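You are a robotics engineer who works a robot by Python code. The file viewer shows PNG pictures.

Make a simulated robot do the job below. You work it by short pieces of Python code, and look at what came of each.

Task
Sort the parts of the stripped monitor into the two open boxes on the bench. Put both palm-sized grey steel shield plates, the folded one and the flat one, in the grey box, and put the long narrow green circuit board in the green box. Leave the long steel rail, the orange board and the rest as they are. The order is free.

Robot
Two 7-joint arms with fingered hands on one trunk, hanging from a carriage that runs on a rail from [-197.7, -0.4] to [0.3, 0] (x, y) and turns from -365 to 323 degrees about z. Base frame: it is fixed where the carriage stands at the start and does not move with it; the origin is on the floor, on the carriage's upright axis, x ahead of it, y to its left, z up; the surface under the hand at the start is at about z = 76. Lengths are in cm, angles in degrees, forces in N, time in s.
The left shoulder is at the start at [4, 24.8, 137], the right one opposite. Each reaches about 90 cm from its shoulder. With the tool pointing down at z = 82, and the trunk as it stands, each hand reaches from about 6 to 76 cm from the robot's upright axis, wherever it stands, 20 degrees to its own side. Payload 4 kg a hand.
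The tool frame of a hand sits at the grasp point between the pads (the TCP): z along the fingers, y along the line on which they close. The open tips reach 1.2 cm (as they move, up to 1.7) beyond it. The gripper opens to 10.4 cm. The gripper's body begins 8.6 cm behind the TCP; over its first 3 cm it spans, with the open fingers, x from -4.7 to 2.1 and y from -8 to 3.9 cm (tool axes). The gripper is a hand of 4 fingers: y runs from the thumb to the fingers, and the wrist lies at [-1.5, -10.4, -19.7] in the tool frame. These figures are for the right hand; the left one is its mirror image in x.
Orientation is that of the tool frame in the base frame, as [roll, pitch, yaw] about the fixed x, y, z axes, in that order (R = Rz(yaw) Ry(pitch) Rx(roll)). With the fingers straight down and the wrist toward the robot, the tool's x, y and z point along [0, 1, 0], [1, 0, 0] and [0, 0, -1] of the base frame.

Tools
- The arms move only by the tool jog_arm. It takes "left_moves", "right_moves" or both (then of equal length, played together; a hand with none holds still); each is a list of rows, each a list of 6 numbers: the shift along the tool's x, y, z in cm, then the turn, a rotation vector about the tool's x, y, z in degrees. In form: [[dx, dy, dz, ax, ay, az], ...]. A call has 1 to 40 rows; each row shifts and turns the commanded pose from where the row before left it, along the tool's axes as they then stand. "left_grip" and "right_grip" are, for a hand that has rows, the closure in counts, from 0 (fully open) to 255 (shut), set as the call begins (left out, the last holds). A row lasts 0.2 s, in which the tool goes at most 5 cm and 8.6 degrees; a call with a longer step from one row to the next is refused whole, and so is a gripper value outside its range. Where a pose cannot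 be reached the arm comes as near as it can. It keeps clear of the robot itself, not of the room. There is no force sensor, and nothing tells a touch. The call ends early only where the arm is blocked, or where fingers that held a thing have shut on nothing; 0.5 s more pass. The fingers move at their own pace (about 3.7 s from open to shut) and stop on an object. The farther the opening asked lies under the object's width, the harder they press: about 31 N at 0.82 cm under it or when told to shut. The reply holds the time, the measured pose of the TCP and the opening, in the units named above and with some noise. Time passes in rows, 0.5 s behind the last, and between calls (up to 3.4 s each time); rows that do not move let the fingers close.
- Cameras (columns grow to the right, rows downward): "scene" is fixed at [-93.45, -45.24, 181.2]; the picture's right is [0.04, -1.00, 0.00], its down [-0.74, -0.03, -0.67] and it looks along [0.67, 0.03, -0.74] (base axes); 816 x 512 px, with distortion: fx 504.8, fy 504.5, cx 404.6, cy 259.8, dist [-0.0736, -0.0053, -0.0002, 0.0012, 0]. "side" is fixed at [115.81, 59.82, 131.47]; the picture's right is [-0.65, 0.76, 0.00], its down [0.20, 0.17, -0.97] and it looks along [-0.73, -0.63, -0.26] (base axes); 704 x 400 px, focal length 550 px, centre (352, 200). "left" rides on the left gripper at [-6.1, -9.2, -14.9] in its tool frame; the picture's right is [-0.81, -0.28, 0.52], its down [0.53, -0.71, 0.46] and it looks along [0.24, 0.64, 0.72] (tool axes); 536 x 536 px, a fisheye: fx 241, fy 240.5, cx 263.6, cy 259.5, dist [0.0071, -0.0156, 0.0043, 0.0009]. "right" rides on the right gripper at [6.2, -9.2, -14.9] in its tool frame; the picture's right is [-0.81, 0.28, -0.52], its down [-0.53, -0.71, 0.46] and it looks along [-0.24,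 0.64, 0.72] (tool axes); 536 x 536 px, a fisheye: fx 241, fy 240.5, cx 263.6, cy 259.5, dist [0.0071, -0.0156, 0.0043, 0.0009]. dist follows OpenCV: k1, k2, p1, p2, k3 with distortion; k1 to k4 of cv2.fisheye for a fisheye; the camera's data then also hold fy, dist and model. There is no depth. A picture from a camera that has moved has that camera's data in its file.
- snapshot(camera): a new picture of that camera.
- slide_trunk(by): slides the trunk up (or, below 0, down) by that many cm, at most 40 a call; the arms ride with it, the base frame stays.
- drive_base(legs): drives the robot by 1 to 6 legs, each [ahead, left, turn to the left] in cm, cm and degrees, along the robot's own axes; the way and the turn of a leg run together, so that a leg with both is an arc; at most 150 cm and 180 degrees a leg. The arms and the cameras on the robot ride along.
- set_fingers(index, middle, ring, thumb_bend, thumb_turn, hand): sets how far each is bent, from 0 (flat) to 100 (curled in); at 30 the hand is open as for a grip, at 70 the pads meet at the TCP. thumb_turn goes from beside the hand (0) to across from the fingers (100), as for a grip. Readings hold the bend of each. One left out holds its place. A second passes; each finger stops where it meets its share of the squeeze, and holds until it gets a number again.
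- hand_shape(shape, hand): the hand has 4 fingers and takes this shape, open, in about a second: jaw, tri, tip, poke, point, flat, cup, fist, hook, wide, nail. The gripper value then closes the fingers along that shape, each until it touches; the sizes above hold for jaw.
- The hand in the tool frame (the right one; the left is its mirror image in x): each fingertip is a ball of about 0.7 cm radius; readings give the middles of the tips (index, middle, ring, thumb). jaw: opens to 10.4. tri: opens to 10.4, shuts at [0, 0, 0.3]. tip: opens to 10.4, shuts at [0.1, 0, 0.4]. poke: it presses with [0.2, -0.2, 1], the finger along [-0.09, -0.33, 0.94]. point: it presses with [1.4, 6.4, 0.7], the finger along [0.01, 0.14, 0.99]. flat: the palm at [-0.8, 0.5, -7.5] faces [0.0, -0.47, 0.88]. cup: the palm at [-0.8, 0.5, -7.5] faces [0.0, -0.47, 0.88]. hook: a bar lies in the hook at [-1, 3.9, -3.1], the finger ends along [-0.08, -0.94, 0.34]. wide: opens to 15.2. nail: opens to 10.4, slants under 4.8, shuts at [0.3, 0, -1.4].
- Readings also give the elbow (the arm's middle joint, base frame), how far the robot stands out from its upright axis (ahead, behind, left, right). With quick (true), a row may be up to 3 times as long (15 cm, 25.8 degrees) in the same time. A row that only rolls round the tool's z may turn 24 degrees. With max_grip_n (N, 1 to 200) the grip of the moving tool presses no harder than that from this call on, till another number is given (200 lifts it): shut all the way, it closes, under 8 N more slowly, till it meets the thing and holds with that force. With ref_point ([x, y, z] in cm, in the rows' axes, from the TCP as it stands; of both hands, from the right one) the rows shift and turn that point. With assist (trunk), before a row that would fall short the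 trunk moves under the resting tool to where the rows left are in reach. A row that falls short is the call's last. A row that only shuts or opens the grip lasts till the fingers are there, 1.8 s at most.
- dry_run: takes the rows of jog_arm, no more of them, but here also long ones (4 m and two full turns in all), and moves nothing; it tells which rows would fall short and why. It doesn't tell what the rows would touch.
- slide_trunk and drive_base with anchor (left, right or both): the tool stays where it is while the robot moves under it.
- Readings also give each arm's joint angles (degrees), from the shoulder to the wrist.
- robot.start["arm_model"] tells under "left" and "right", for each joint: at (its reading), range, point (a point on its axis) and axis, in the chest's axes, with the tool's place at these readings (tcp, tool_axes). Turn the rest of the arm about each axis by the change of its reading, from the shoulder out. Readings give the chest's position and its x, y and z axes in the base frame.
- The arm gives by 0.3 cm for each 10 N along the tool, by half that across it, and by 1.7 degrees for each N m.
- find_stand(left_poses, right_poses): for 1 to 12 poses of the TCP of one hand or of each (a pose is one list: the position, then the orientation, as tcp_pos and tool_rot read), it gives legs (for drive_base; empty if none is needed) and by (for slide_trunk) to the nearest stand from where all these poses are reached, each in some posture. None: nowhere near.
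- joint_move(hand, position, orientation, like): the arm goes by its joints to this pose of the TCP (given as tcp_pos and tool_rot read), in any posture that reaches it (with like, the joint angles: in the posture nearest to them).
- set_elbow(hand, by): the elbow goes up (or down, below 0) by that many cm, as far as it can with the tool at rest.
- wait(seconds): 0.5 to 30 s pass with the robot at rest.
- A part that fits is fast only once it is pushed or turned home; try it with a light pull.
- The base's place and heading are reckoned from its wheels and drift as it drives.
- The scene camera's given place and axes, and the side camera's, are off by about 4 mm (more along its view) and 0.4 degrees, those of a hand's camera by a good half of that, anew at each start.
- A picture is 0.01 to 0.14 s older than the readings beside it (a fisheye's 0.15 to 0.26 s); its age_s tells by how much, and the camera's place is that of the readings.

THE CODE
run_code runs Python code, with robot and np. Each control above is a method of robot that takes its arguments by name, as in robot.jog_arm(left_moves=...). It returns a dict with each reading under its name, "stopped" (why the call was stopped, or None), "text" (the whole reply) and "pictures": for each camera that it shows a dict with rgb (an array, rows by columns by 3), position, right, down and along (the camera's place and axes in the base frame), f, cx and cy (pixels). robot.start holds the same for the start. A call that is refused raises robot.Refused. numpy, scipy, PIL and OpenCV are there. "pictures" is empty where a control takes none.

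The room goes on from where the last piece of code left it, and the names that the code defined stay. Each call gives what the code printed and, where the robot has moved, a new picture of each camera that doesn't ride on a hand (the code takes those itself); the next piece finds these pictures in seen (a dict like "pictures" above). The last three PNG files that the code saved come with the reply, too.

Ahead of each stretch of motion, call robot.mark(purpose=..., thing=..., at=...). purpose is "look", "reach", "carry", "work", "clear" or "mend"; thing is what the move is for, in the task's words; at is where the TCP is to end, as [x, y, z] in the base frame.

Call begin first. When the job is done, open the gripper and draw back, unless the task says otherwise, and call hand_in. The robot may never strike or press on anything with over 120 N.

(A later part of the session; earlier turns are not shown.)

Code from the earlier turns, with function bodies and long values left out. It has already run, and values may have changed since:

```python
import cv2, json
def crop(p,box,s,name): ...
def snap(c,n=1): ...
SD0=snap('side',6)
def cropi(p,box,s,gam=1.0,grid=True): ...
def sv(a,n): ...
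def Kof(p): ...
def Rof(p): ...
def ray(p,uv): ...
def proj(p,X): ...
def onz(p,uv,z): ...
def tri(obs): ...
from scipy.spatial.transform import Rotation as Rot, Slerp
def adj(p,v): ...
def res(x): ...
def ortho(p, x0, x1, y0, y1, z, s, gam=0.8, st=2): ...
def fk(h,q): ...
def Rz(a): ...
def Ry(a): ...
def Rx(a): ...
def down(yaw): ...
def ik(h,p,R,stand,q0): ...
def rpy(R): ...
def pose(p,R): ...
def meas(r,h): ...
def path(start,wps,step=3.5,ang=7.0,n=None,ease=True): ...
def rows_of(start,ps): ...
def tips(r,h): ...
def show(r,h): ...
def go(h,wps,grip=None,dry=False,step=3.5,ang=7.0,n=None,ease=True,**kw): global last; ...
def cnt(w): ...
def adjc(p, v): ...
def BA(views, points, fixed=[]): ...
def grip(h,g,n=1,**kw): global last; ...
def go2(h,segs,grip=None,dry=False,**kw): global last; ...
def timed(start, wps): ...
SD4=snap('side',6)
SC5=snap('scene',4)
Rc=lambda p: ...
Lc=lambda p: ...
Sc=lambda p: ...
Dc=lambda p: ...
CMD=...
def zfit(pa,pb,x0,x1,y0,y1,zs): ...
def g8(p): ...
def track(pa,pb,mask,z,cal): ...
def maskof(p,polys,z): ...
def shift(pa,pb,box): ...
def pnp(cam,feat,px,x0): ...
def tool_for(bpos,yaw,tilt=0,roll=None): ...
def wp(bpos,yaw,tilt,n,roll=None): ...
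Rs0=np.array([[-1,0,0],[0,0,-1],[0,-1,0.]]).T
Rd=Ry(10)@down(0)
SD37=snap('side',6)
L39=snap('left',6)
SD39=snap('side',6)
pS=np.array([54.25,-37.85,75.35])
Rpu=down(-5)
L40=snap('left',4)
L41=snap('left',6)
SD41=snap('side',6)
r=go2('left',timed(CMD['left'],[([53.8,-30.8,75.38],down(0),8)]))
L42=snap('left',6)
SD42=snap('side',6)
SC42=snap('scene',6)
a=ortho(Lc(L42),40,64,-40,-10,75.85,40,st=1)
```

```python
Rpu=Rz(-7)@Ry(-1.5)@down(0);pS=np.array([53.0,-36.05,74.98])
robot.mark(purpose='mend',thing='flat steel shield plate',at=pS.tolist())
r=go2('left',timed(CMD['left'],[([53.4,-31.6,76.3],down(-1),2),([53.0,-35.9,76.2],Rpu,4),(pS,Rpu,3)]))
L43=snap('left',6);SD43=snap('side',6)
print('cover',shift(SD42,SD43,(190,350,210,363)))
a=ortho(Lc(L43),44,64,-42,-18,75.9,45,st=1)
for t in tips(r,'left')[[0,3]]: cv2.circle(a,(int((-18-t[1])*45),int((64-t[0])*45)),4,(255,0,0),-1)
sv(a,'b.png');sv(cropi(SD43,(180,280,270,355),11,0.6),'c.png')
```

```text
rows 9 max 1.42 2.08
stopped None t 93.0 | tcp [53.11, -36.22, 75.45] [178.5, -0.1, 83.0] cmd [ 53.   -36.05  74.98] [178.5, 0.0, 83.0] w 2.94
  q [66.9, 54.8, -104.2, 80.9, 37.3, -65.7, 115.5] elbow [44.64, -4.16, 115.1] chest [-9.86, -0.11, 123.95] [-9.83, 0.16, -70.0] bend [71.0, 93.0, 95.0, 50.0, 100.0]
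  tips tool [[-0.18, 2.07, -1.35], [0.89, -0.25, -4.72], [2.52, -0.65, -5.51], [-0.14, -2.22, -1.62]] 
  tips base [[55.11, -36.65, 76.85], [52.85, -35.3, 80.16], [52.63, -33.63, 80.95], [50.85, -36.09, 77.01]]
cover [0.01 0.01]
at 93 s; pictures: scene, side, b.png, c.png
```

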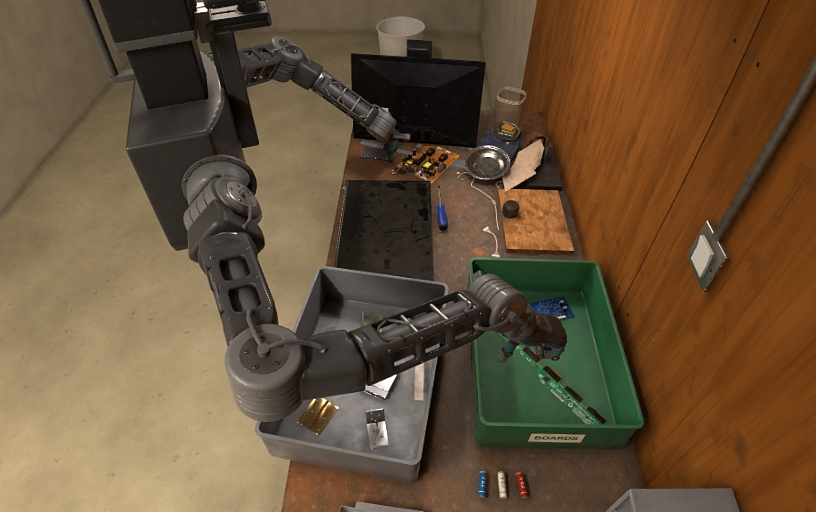

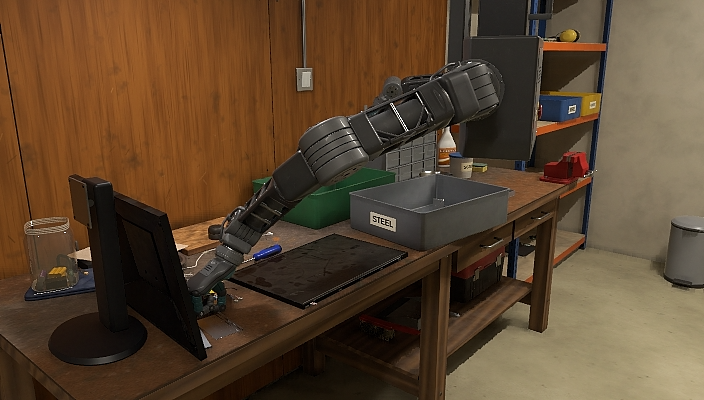

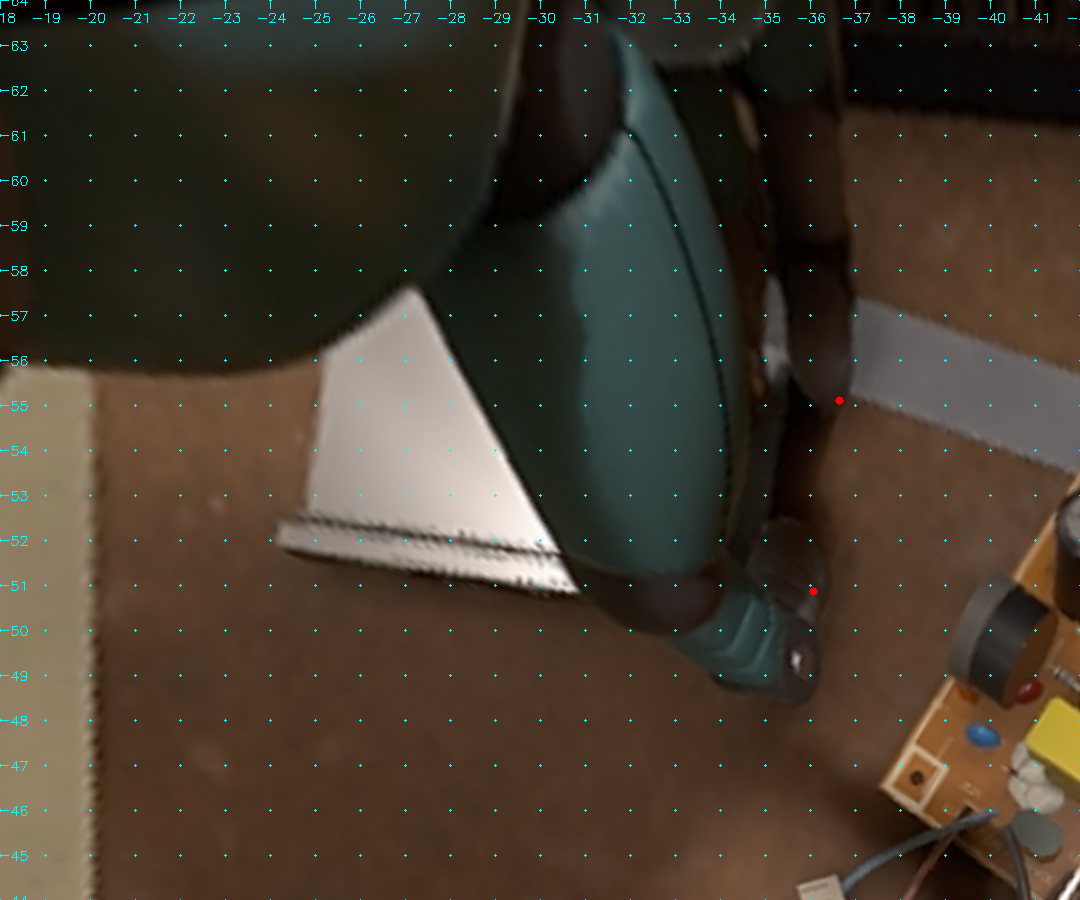

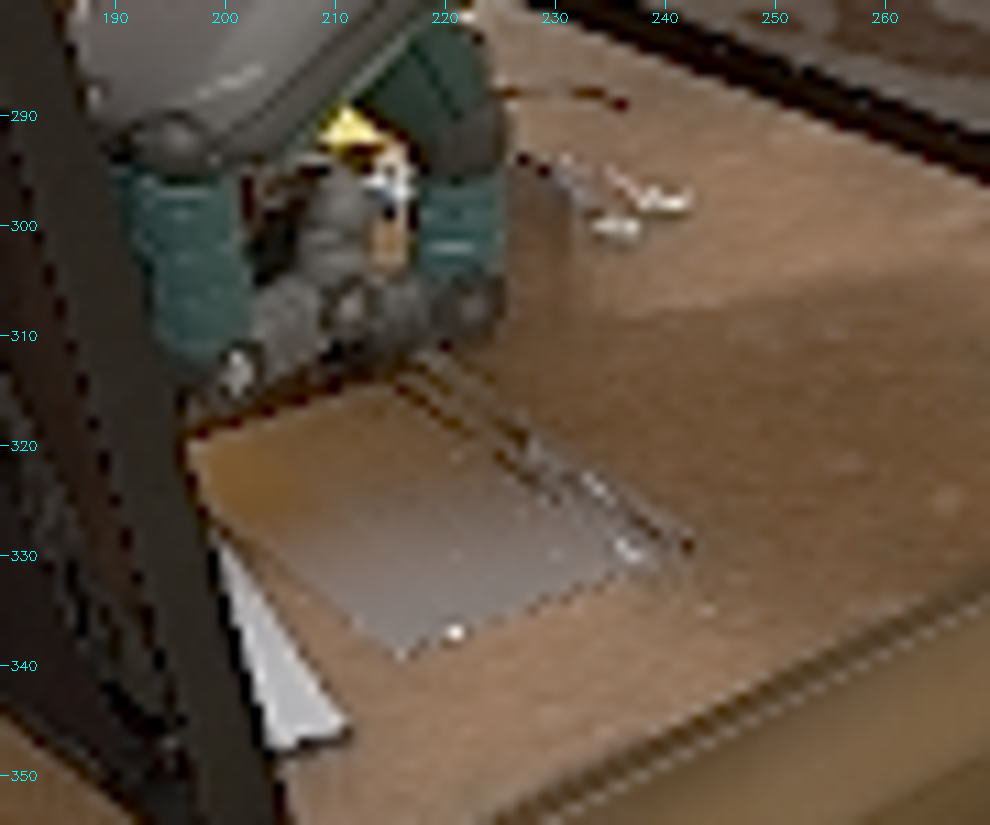

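```python
robot.mark(purpose='work',thing='flat steel shield plate',at=[53.2,-26.8,75.1])
r=go2('left',timed(CMD['left'],[([53.0,-35.7,75.1],Rz(-7)@Ry(0.7)@down(0),2),([53.2,-32.4,75.1],Rz(-5)@Ry(0.7)@down(0),5)]))
L44=snap('left',6);SD44=snap('side',6);SC44=snap('scene',6)
def view(L,SD,SC,r):
    a=ortho(Lc(L),44,64,-40,-12,75.9,40,st=1)
    for t in tips(r,'left')[[0,3]]: cv2.circle(a,(int((-12-t[1])*40),int((64-t[0])*40)),4,(255,0,0),-1)
    sv(a,'b.png');sv(np.vstack([cropi(SD,(185,285,285,365),10,0.6),cropi(SC,(325,130,425,175),10,0.6)]),'c.png')
view(L44,SD44,SC44,r)
```

```text
rows 7 max 0.92 1.26
stopped None t 94.8 | tcp [53.32, -32.54, 75.35] [-179.6, 0.1, 84.8] cmd [ 53.2 -32.4  75.1] [-179.3, 0.0, 85.0] w 2.8
  q [65.7, 60.4, -103.5, 86.5, 37.6, -65.8, 116.6] elbow [45.64, -1.68, 115.79] chest [-9.86, -0.14, 123.94] [-9.83, 0.16, -70.0] bend [71.0, 93.0, 95.0, 50.0, 100.0]
  tips tool [[-0.18, 2.07, -1.35], [0.89, -0.25, -4.72], [2.52, -0.65, -5.51], [-0.2, -2.23, -1.55]] 
  tips base [[55.37, -32.91, 76.69], [53.19, -31.63, 80.07], [52.94, -29.97, 80.86], [51.09, -32.54, 76.92]]
at 95 s; pictures: scene, side, b.png, c.png
```

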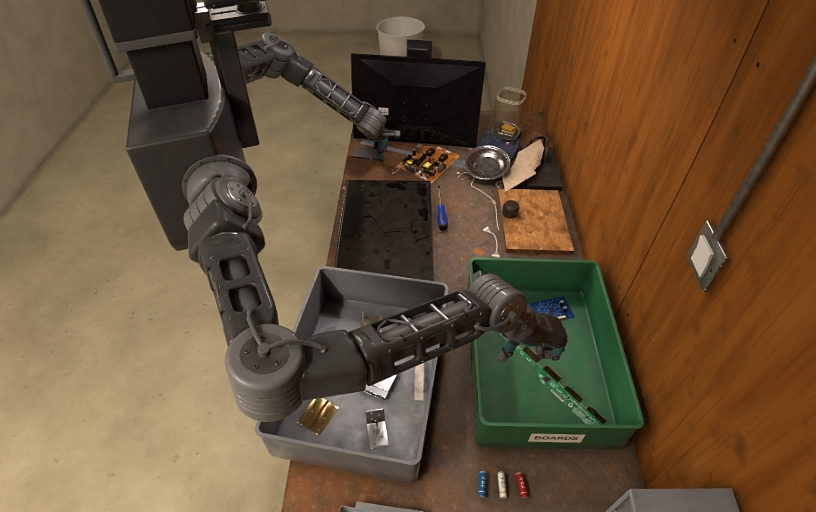

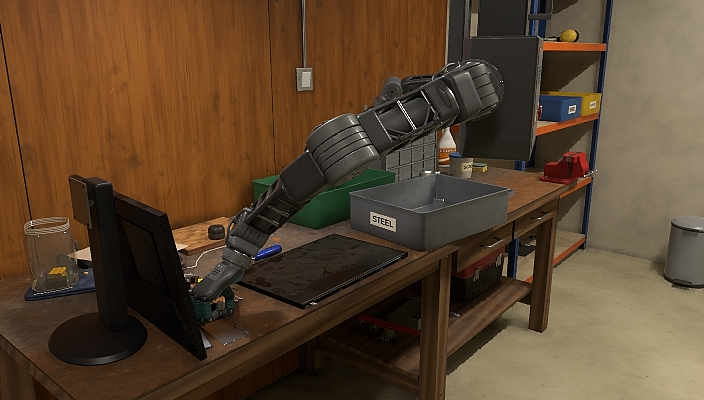

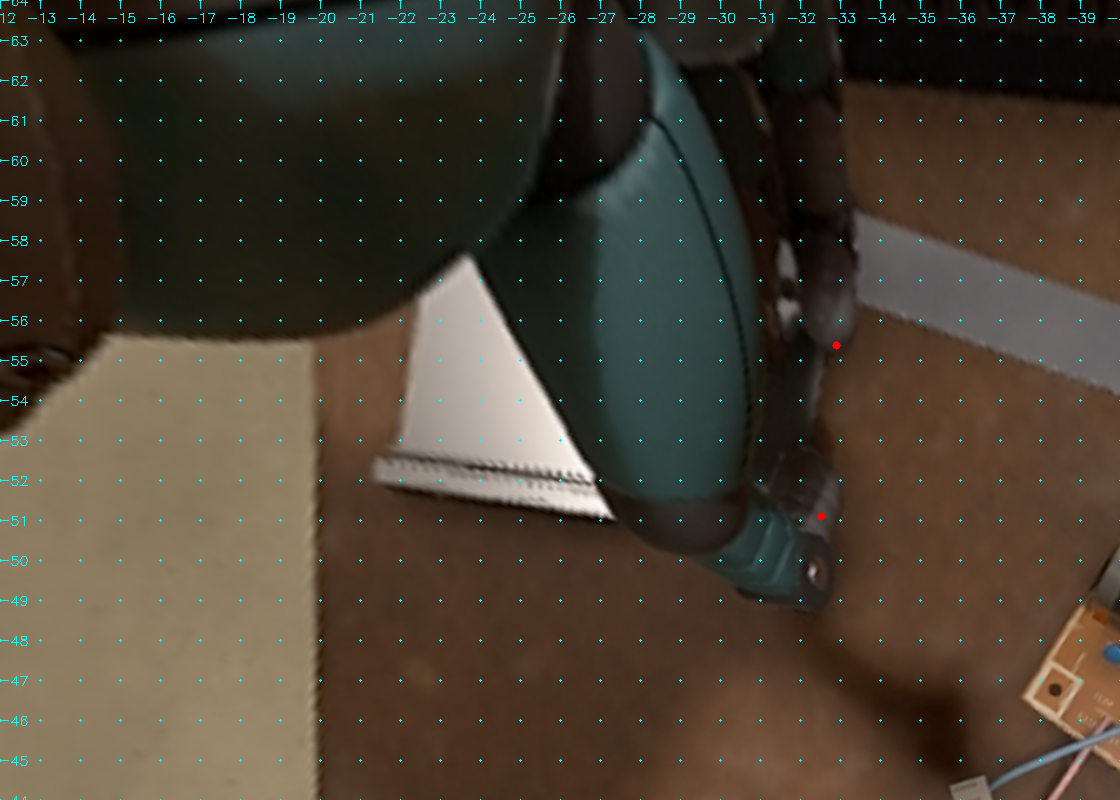

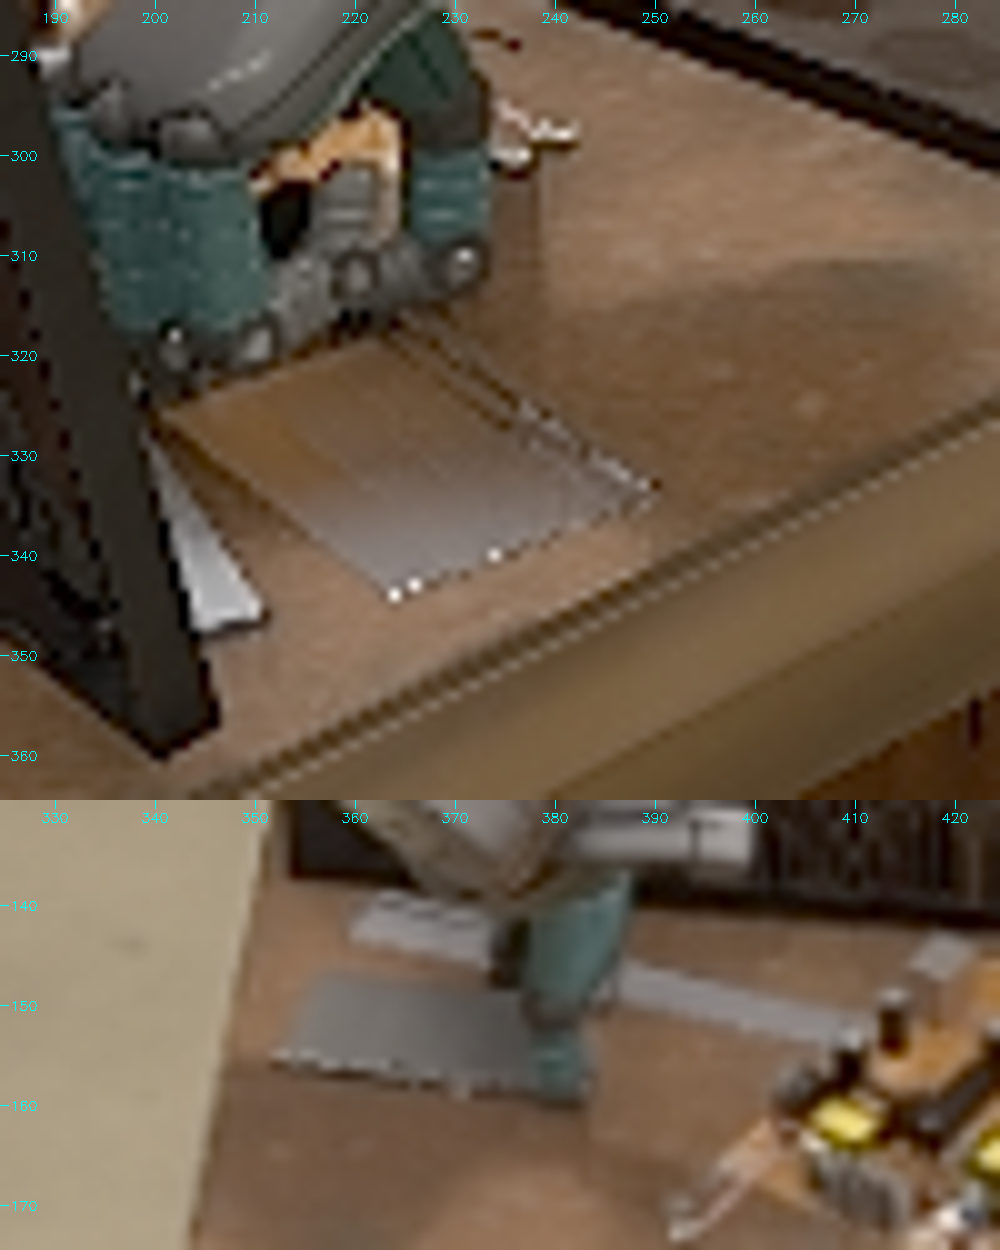

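```python
r=go2('left',timed(CMD['left'],[([53.4,-26.45,75.1],Rz(1.5)@Ry(0.7)@down(0),9)]))
L45=snap('left',6);SD45=snap('side',6);SC45=snap('scene',6)
view(L45,SD45,SC45,r)
```

```text
rows 9 max 0.99 1.08
stopped None t 96.8 | tcp [53.69, -26.73, 75.26] [-179.4, 0.3, 91.1] cmd [ 53.4  -26.45  75.1 ] [-179.3, 0.0, 91.5] w 2.79
  q [64.8, 67.7, -105.0, 94.3, 36.4, -68.1, 123.6] elbow [46.5, 2.34, 116.95] chest [-9.9, 0.12, 124.11] [-9.83, 0.16, -70.0] bend [71.0, 93.0, 95.0, 50.0, 100.0]
  tips tool [[-0.18, 2.07, -1.35], [0.89, -0.25, -4.72], [2.52, -0.65, -5.51], [-0.2, -2.23, -1.55]] 
  tips base [[55.78, -26.86, 76.59], [53.47, -25.82, 79.98], [53.05, -24.19, 80.76], [51.48, -26.96, 76.83]]
at 97 s; pictures: scene, side, b.png, c.png
```

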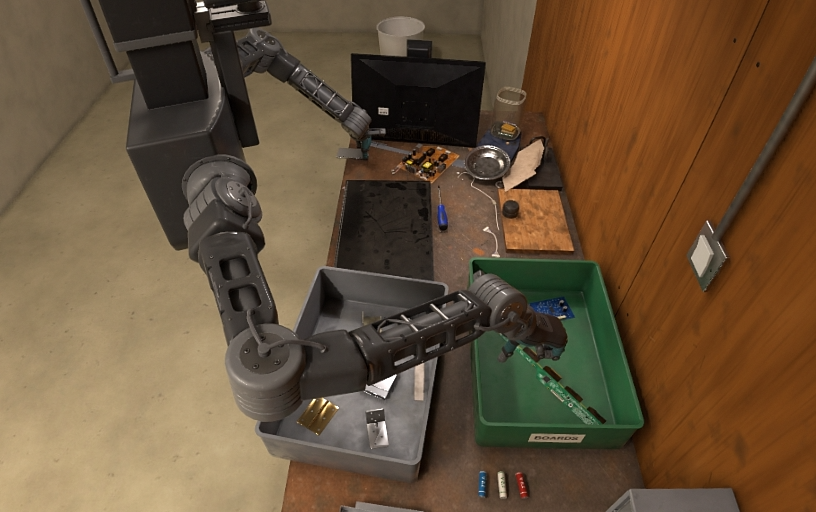

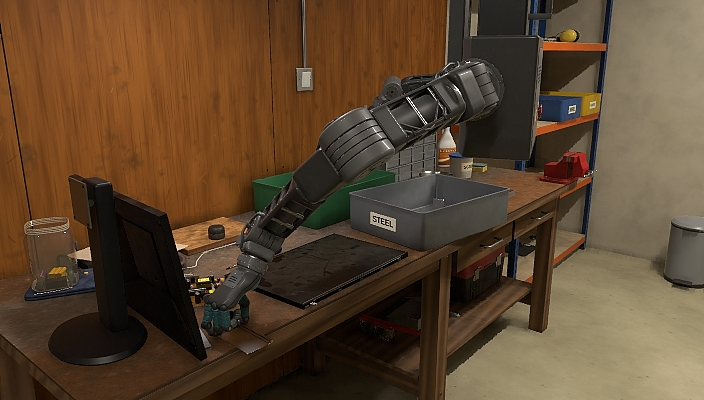

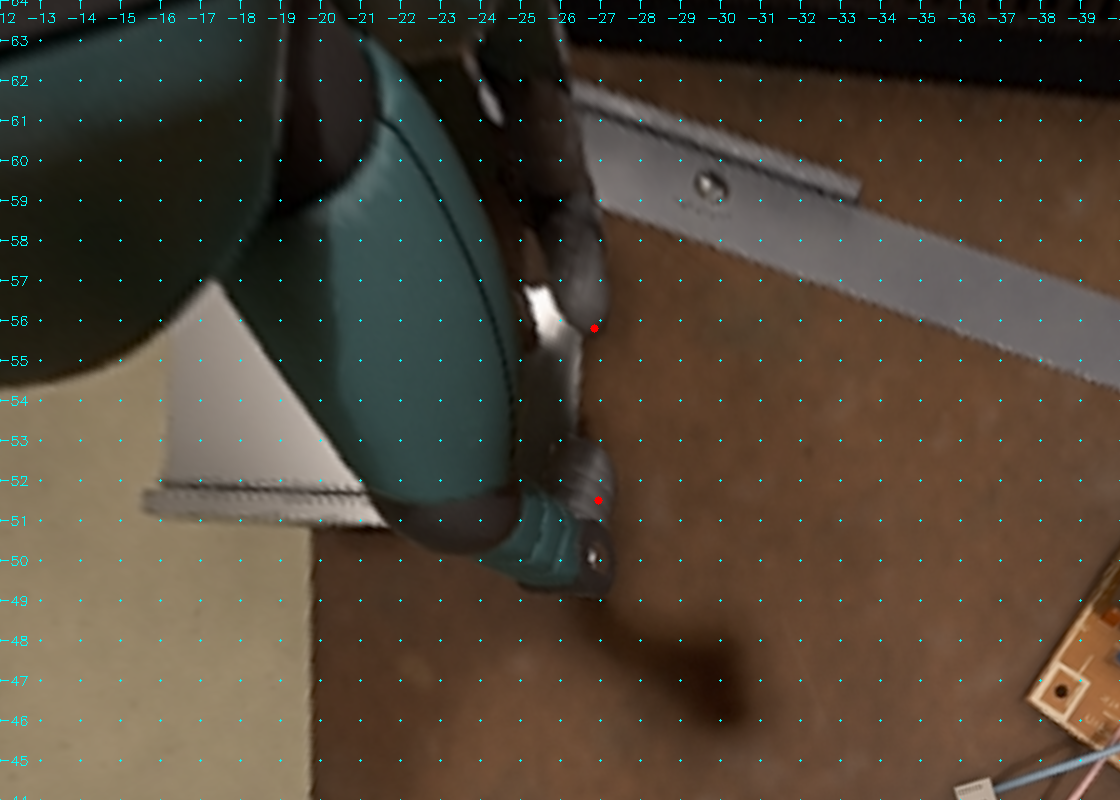

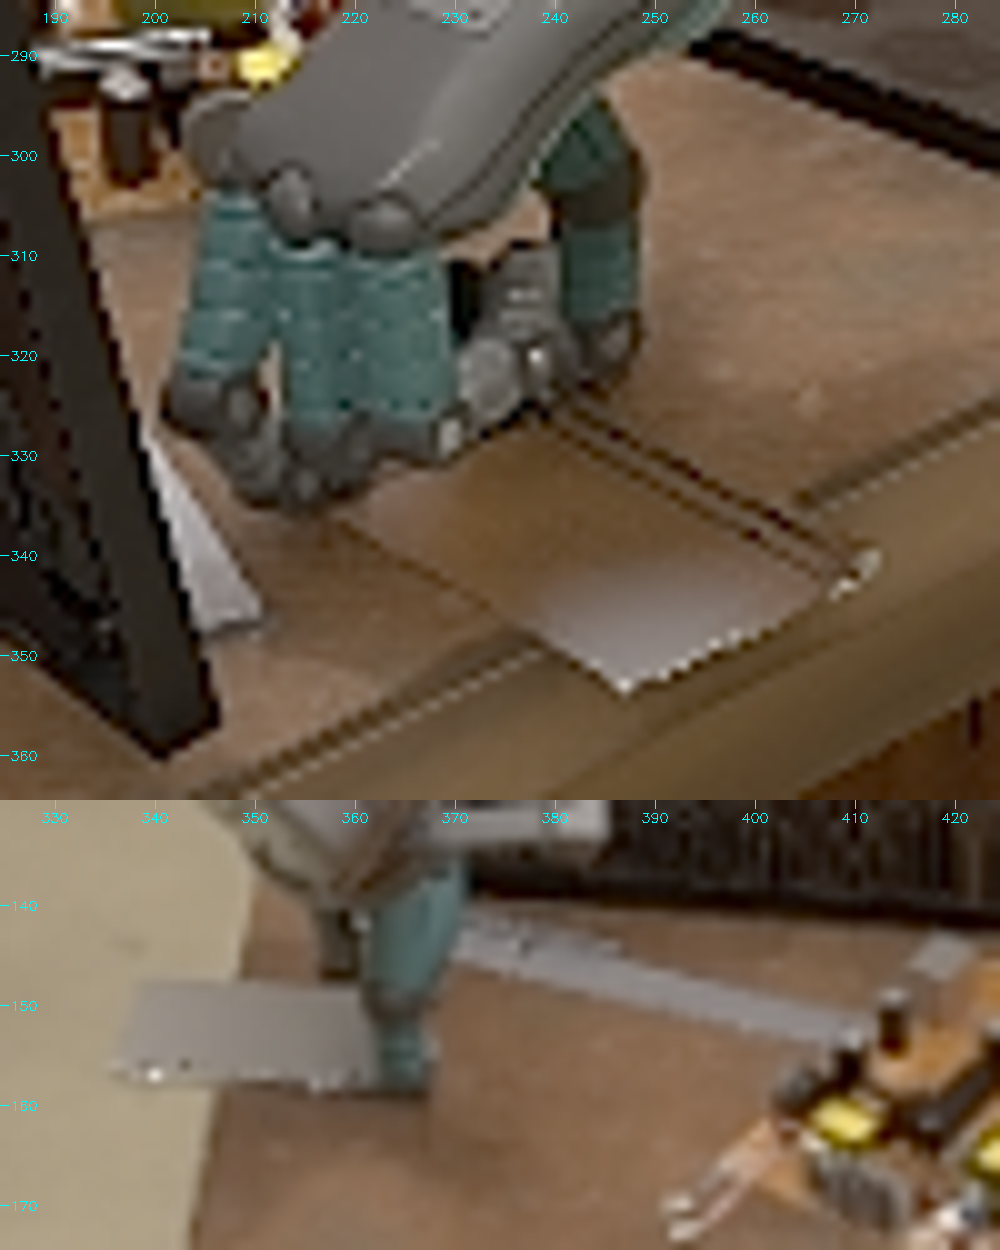

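```python
def side(yaw,pitch=0,roll=0):  # yaw 0: fingers toward -y; pitch: tips down
    return Rz(yaw)@Rx(pitch)@Rs0@Rz(roll)
print(side(-90,28))
def mid(A,B,t): return Slerp([0,1],Rot.from_matrix([A,B]))(t).as_matrix()
p0,R0_=CMD['left']
def dr(wps):
    rows=rows_of(CMD['left'],[(np.array(p,float),R) for p,R in wps]);print(robot.dry_run(left_moves=rows)['text'].split('left fingertips')[0])
for psi in (0,-10):
    pre=[(p0+[0,-.8,2],R0_),([53.5,-20,85],mid(R0_,side(psi),.35)),([54.2,-10.5,80],side(psi)),([54.2,-17.8,76],side(psi)),([54.2,-17.8,80],side(psi))]
    car=[([35,-28,90],side(-25,10)),([5,-32,95],side(-60,20)),([-29,-27.5,95],side(-90,28)),([-30,-27,80.4],side(-90,28))]
    print(psi);dr(pre);dr(pre+car)
rng=np.random.default_rng(0)
for st in [(-9.85,-69.8,124),(-9.85,-69.8,134),(-35,-69.8,130)]:
    print(st)
    for p_,R_ in car[2:]:
        print('  ',ik('left',p_,R_,st,[60,10,-120,90,110,30,150]))
```

```text
[[-0.    0.47 -0.88]
 [ 1.    0.   -0.  ]
 [ 0.   -0.88 -0.47]]
0
every row is in reach

every row is in reach

-10
every row is in reach

every row is in reach

(-9.85, -69.8, 124)
   (array([ 119.,  -20., -120.,  106.,  122.,  -22.,  169.]), np.float64(2.21), array([ 11., -25., 137.]), np.float64(45.8))
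   (array([ 42.,  -5., -96.,  93.,  47., -67., 169.]), np.float64(0.01), array([ 17., -17., 100.]), np.float64(50.9))
(-9.85, -69.8, 134)
   (array([  95.,  -20., -126.,   94.,  104.,  -26.,  169.]), np.float64(3.58), array([ 12., -28., 135.]), np.float64(50.6))
   (array([  45.,   -9., -110.,   78.,   52.,  -48.,  169.]), np.float64(0.01), array([ 15., -18., 111.]), np.float64(56.5))
(-35, -69.8, 130)
   (array([ 107.,   21., -136.,  127.,   84.,  -25.,  169.]), np.float64(0.01), array([  9., -20., 137.]), np.float64(35.5))
   (array([  78.,   21., -132.,  110.,   64.,  -28.,  169.]), np.float64(0.01), array([  9., -20., 121.]), np.float64(44.0))
at 97 s; pictures: scene, side
```

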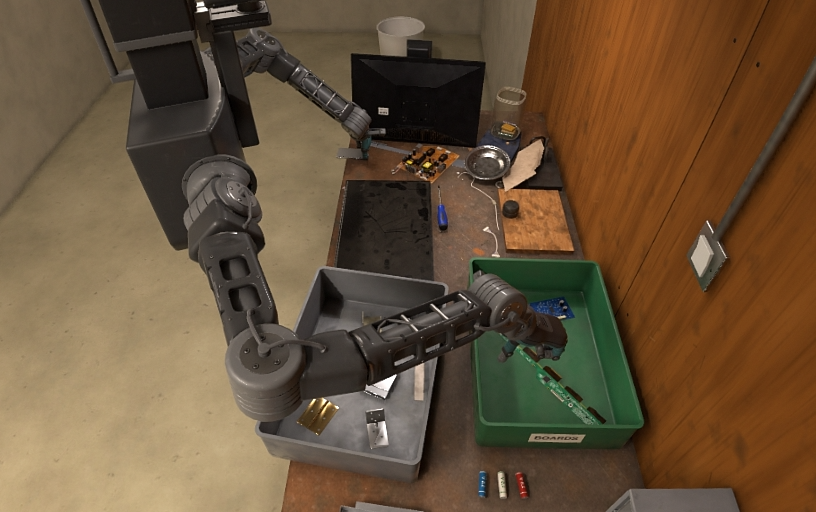

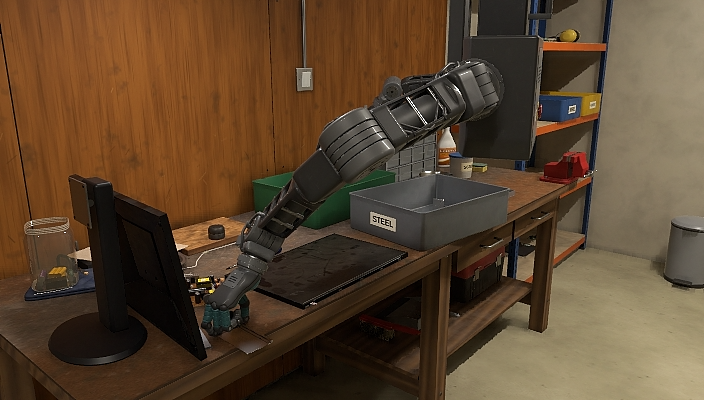

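```python
gS=np.array([54.6,-17.85,75.95])
robot.mark(purpose='reach',thing='flat steel shield plate',at=gS.tolist())
Rs=side(0)
ps=timed(CMD['left'],[(p0+[0,-.8,.3],R0_,2),(p0+[-.5,-.9,3],R0_,2),([52.5,-18,83.5],mid(R0_,Rs,.42),8),([54.5,-11.5,78],Rs,11)])
go2('left',ps,dry=True)
r=go2('left',ps)
if not r['stopped']:
    r=robot.hand_shape(shape='jaw',hand='left');last=r;show(r,'left')
L46=snap('left',6);SD46=snap('side',6);SC46=snap('scene',6)
sv(cropi(L46,(0,0,536,536),2,0.7),'a.png')
view(L46,SD46,SC46,r)
```

```text
rows 23 max 1.73 8.33
every row is in reach
left fingertips at the last pose, as now bent (base frame): [[54.8, -10.0, 75.9], [53.7, -6.7, 78.3], [52.1, -5.9, 78.7], [54.8, -9.9, 80.2]]
rows 23 max 1.73 8.33
stopped None t 103.7 | tcp [54.52, -11.29, 77.94] [-90.0, 0.1, 179.7] cmd [ 54.5 -11.5  78. ] [-90.0, 0.0, 180.0] w 2.89
  q [-29.6, 17.6, 46.4, 89.0, 86.6, -64.6, 97.2] elbow [21.44, 21.35, 96.73] chest [-9.94, 0.15, 124.13] [-9.83, 0.16, -70.0] bend [70.0, 93.0, 95.0, 50.0, 100.0]
  tips tool [[-0.25, 2.16, -1.42], [0.89, -0.25, -4.72], [2.52, -0.65, -5.51], [-0.2, -2.17, -1.5]] 
  tips base [[54.78, -9.87, 75.78], [53.65, -6.57, 78.19], [52.03, -5.77, 78.59], [54.72, -9.79, 80.11]]
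stopped None t 104.6 | tcp [54.54, -11.34, 77.98] [-90.0, 0.1, 179.6] cmd [ 54.5 -11.5  78. ] [-90.0, 0.0, 180.0] w 9.2
  q [-29.6, 17.6, 46.4, 89.0, 86.6, -64.6, 97.3] elbow [21.44, 21.35, 96.73] chest [-9.93, 0.15, 124.13] [-9.83, 0.16, -70.0] bend [32.0, 35.0, 37.0, 35.0, 98.0]
  tips tool [[-0.58, 5.79, 0.32], [1.06, 5.12, 0.47], [2.85, 4.97, 0.23], [-0.16, -5.7, 0.31]] 
  tips base [[55.13, -11.66, 72.19], [53.49, -11.8, 72.86], [51.7, -11.55, 73.01], [54.69, -11.65, 83.68]]
at 105 s; pictures: scene, side, a.png, b.png, c.png
```

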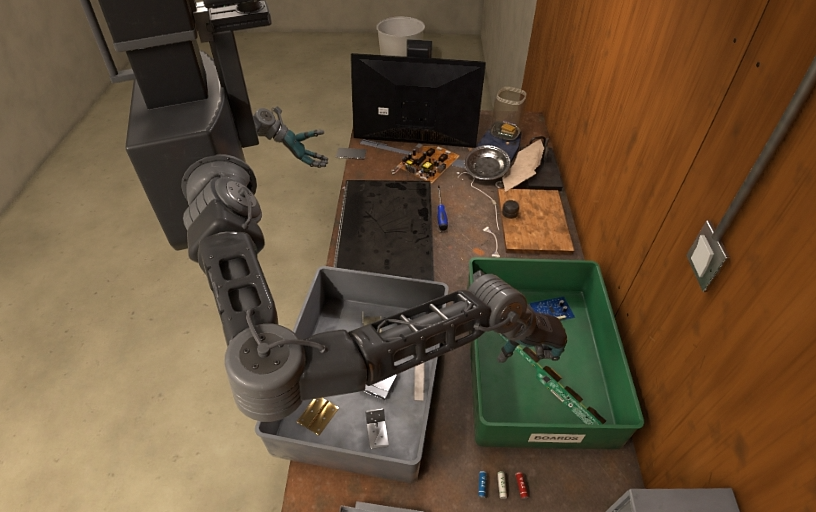

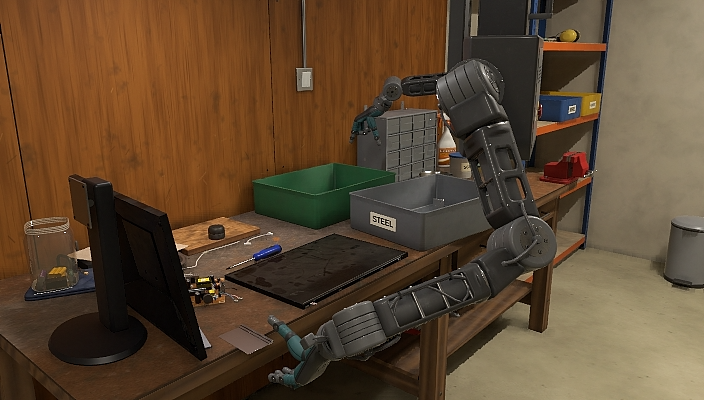

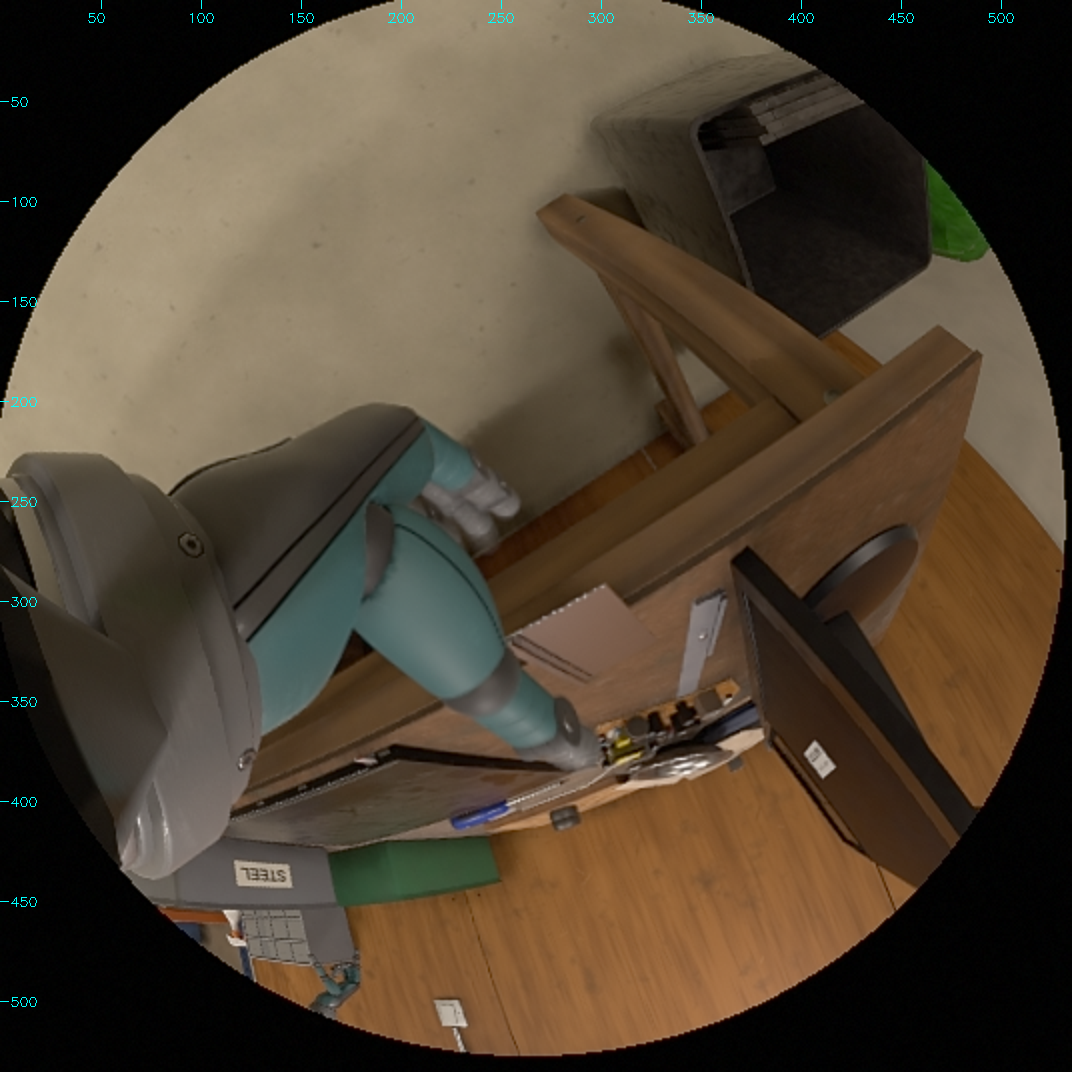

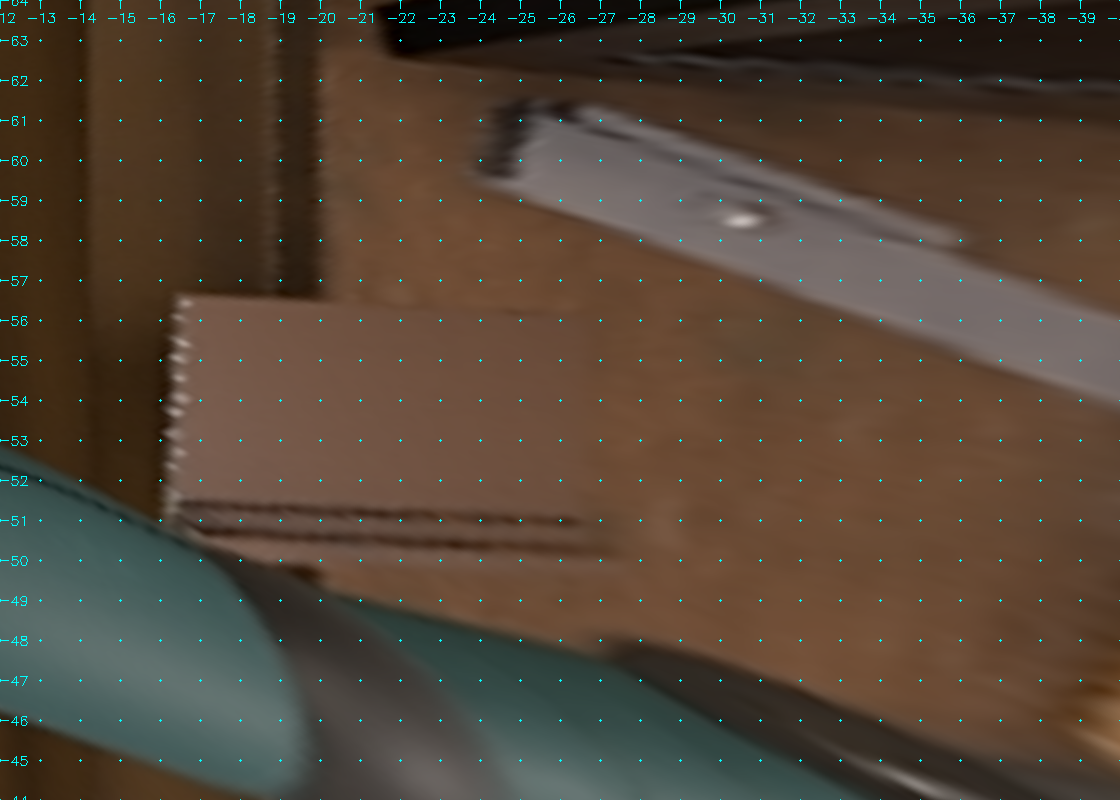

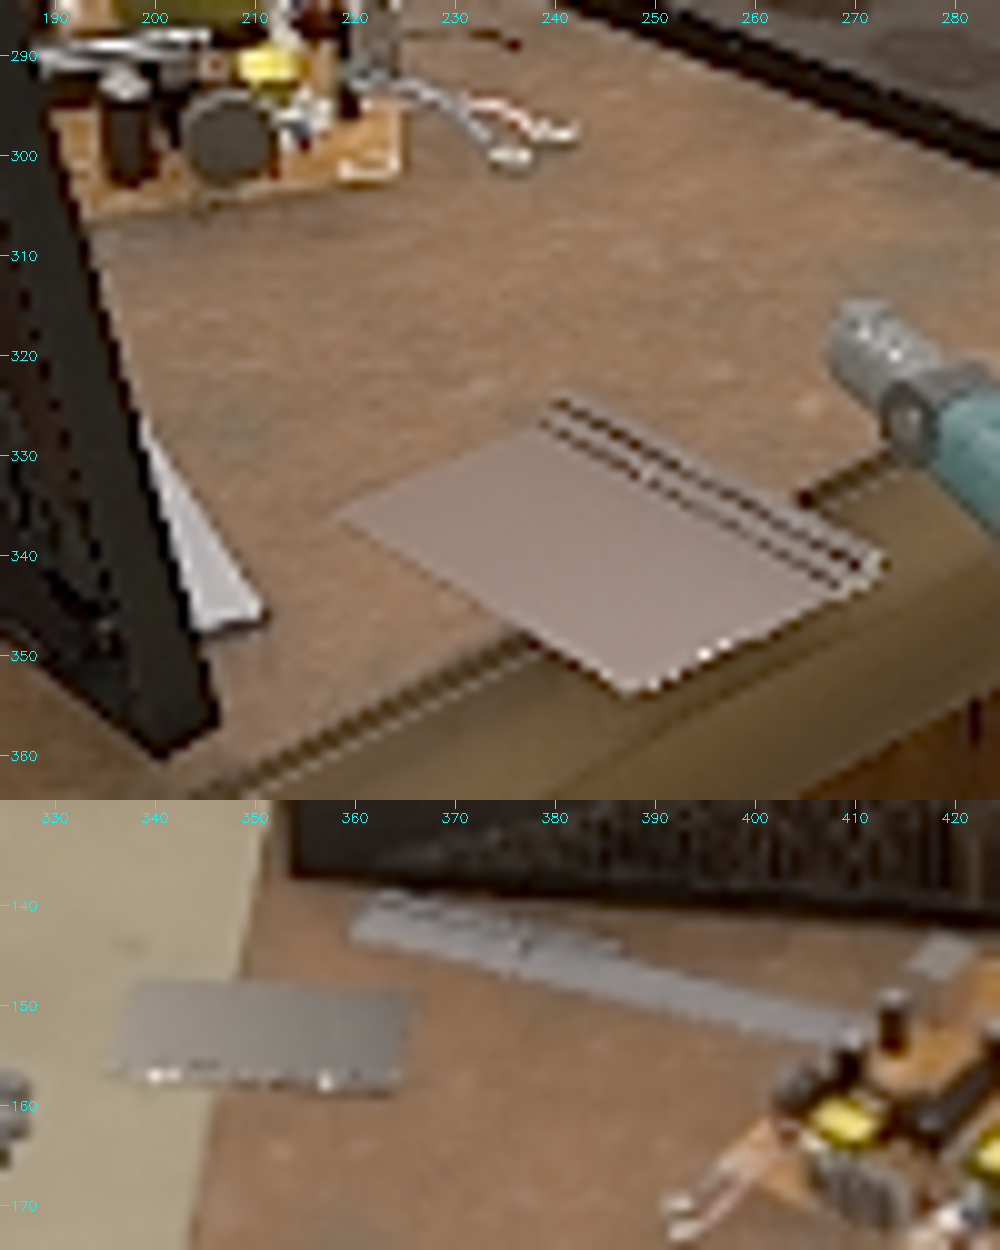

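```python
gS=np.array([54.4,-18.1,76.15])
robot.mark(purpose='reach',thing='flat steel shield plate',at=gS.tolist())
r=go2('left',timed(CMD['left'],[([54.42,-14.3,76.35],Rs,6),(gS,Rs,7)]),grip=cnt(3.2),max_grip_n=200)
L47=snap('left',4);SD47=snap('side',6);SC47=snap('scene',6)
sv(cropi(L47,(190,210,350,370),6,0.7),'a.png')
sv(np.vstack([cropi(SD47,(210,310,310,385),10,0.6),cropi(SC47,(300,125,400,175),10,0.6)]),'c.png')
```

```text
rows 13 max 0.72 0.0
stopped None t 108.0 | tcp [54.52, -18.05, 76.24] [-90.0, 0.2, 179.6] cmd [ 54.4  -18.1   76.15] [-90.0, 0.0, -180.0] w 3.08
  q [-22.5, 18.3, 39.6, 86.0, 81.1, -60.1, 100.5] elbow [22.79, 17.91, 95.46] chest [-9.93, 0.15, 124.13] [-9.83, 0.16, -70.0] bend [58.0, 58.0, 58.0, 58.0, 100.0]
  tips tool [[-0.62, 2.29, 0.44], [1.15, 2.34, 0.22], [2.78, 2.32, 0.03], [0.07, -2.35, 0.37]] 
  tips base [[55.14, -18.49, 73.95], [53.38, -18.26, 73.9], [51.75, -18.06, 73.91], [54.44, -18.42, 78.59]]
at 108 s; pictures: scene, side, a.png, c.png
```

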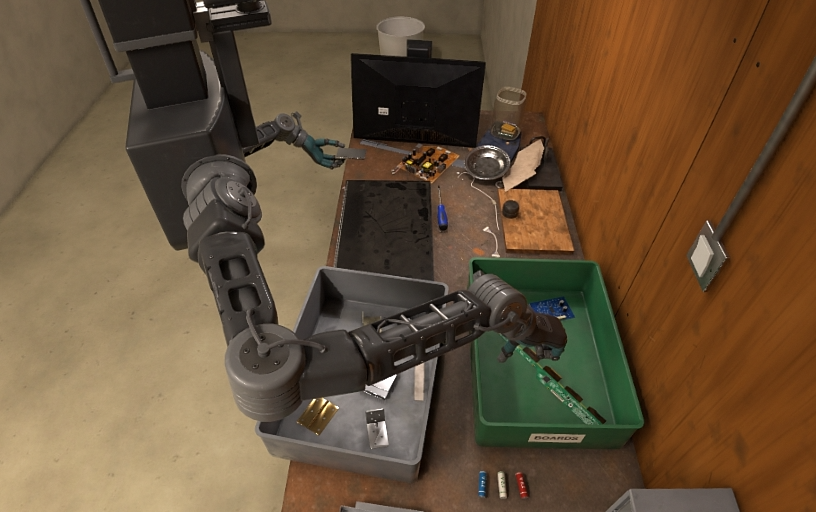

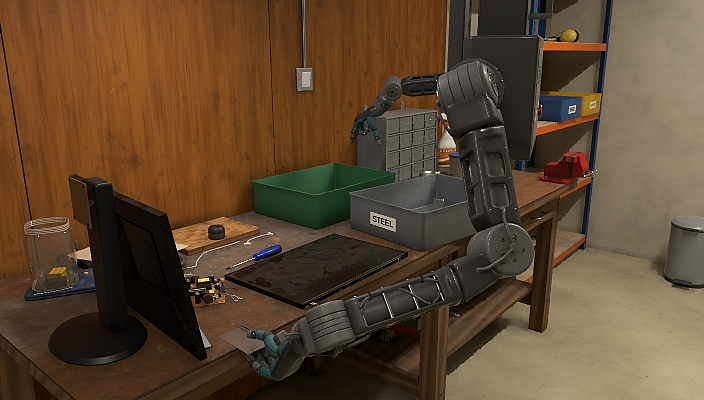

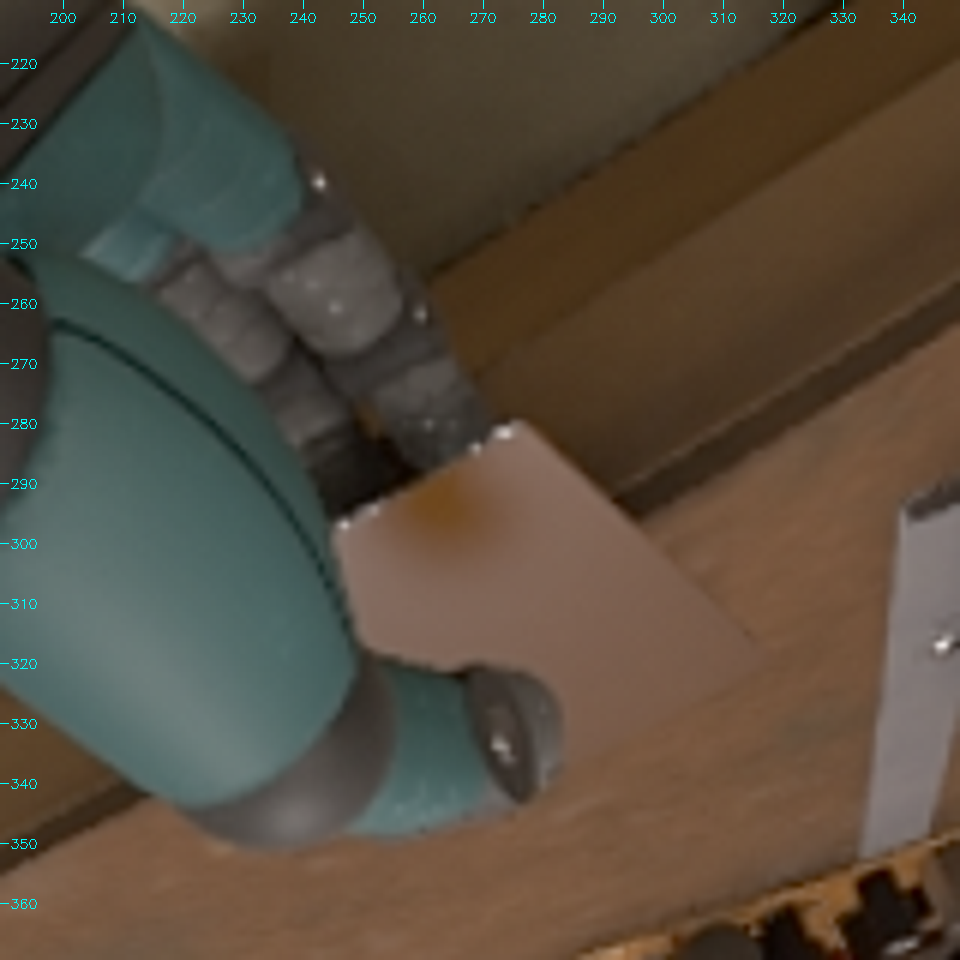

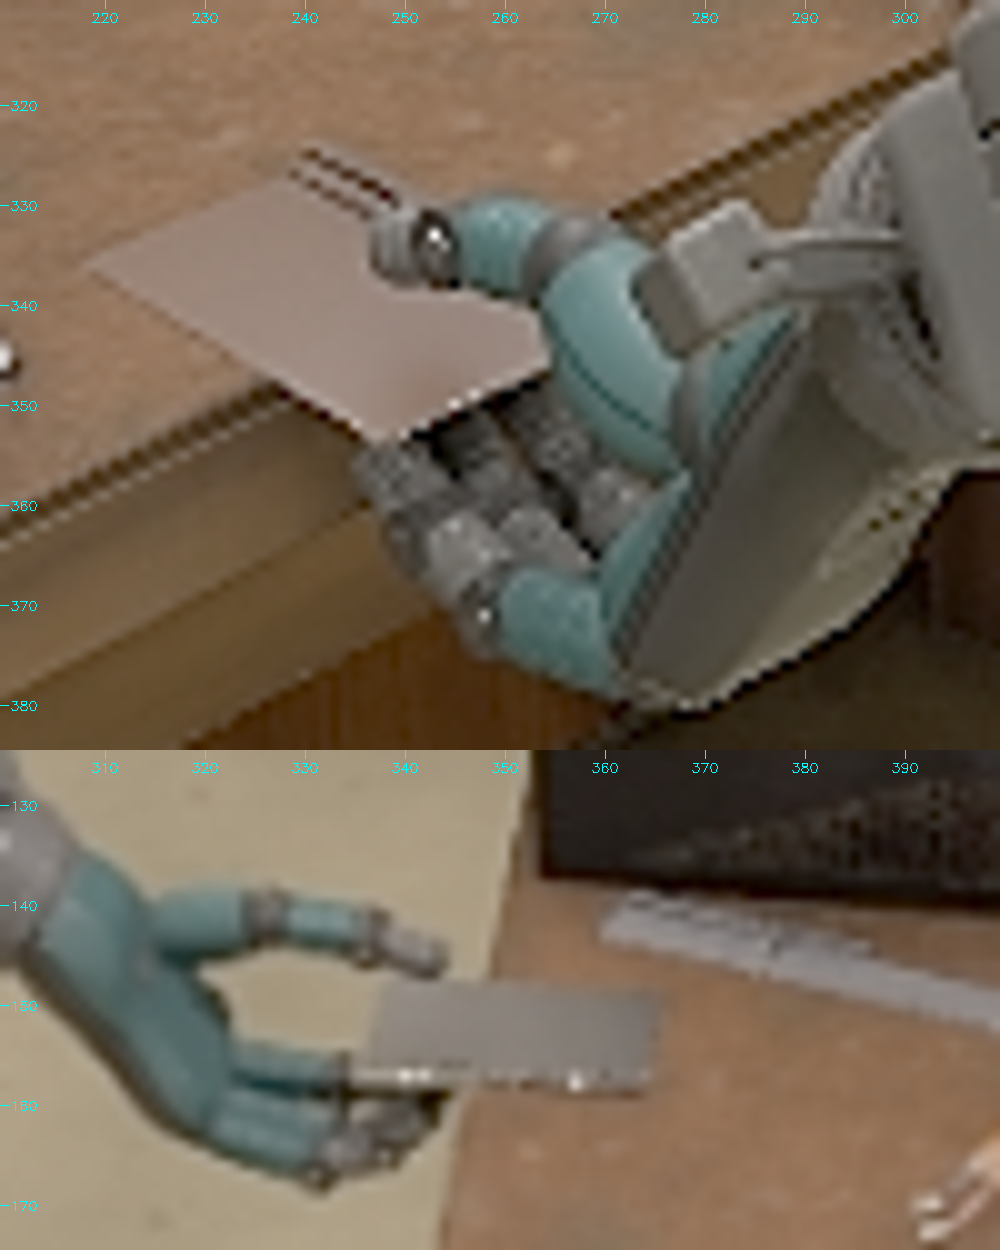

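```python
r=grip('left',255,n=2,max_grip_n=18)
L48=snap('left',3);SD48=snap('side',3)
robot.mark(purpose='carry',thing='flat steel shield plate',at=[-30,-27,80.4])
r=go2('left',timed(CMD['left'],[(gS+[0,0,2.2],Rs,4)]))
L49=snap('left',4);SD49=snap('side',6);SC49=snap('scene',6)
sv(np.hstack([cropi(c,(210,230,340,360),6,0.7) for c in (L48,L49)]),'a.png')
sv(np.vstack([cropi(SD49,(205,300,305,380),10,0.6),cropi(SC49,(300,120,400,175),10,0.6)]),'c.png')
```

```text
stopped None t 109.9 | tcp [54.5, -18.04, 76.23] [-90.0, 0.2, 179.7] cmd [ 54.4  -18.1   76.15] [-90.0, 0.0, -180.0] w 0.04
  q [-22.5, 18.3, 39.6, 86.0, 81.1, -60.1, 100.5] elbow [22.79, 17.91, 95.46] chest [-9.93, 0.15, 124.13] [-9.83, 0.16, -70.0] bend [70.0, 71.0, 71.0, 70.0, 100.0]
  tips tool [[-0.54, 0.26, 0.37], [1.04, 0.29, 0.3], [2.81, 0.12, 0.11], [-0.13, -0.83, 0.34]] 
  tips base [[55.04, -18.41, 75.97], [53.46, -18.33, 75.94], [51.69, -18.14, 76.1], [54.63, -18.38, 77.06]]
rows 4 max 0.76 0.0
stopped None t 111.1 | tcp [54.42, -18.05, 78.41] [-90.1, 0.1, 179.9] cmd [ 54.4  -18.1   78.35] [-90.0, 0.0, -180.0] w 0.04
  q [-24.1, 18.6, 40.4, 90.2, 80.4, -61.0, 104.3] elbow [22.62, 18.62, 95.56] chest [-9.93, 0.15, 124.13] [-9.83, 0.16, -70.0] bend [70.0, 71.0, 71.0, 70.0, 100.0]
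  tips tool [[-0.51, 0.38, 0.41], [1.03, 0.21, 0.32], [2.76, -0.02, 0.08], [-0.1, -0.69, 0.29]] 
  tips base [[54.93, -18.46, 78.03], [53.39, -18.37, 78.2], [51.66, -18.13, 78.43], [54.52, -18.34, 79.1]]
at 111 s; pictures: scene, side, a.png, c.png
```

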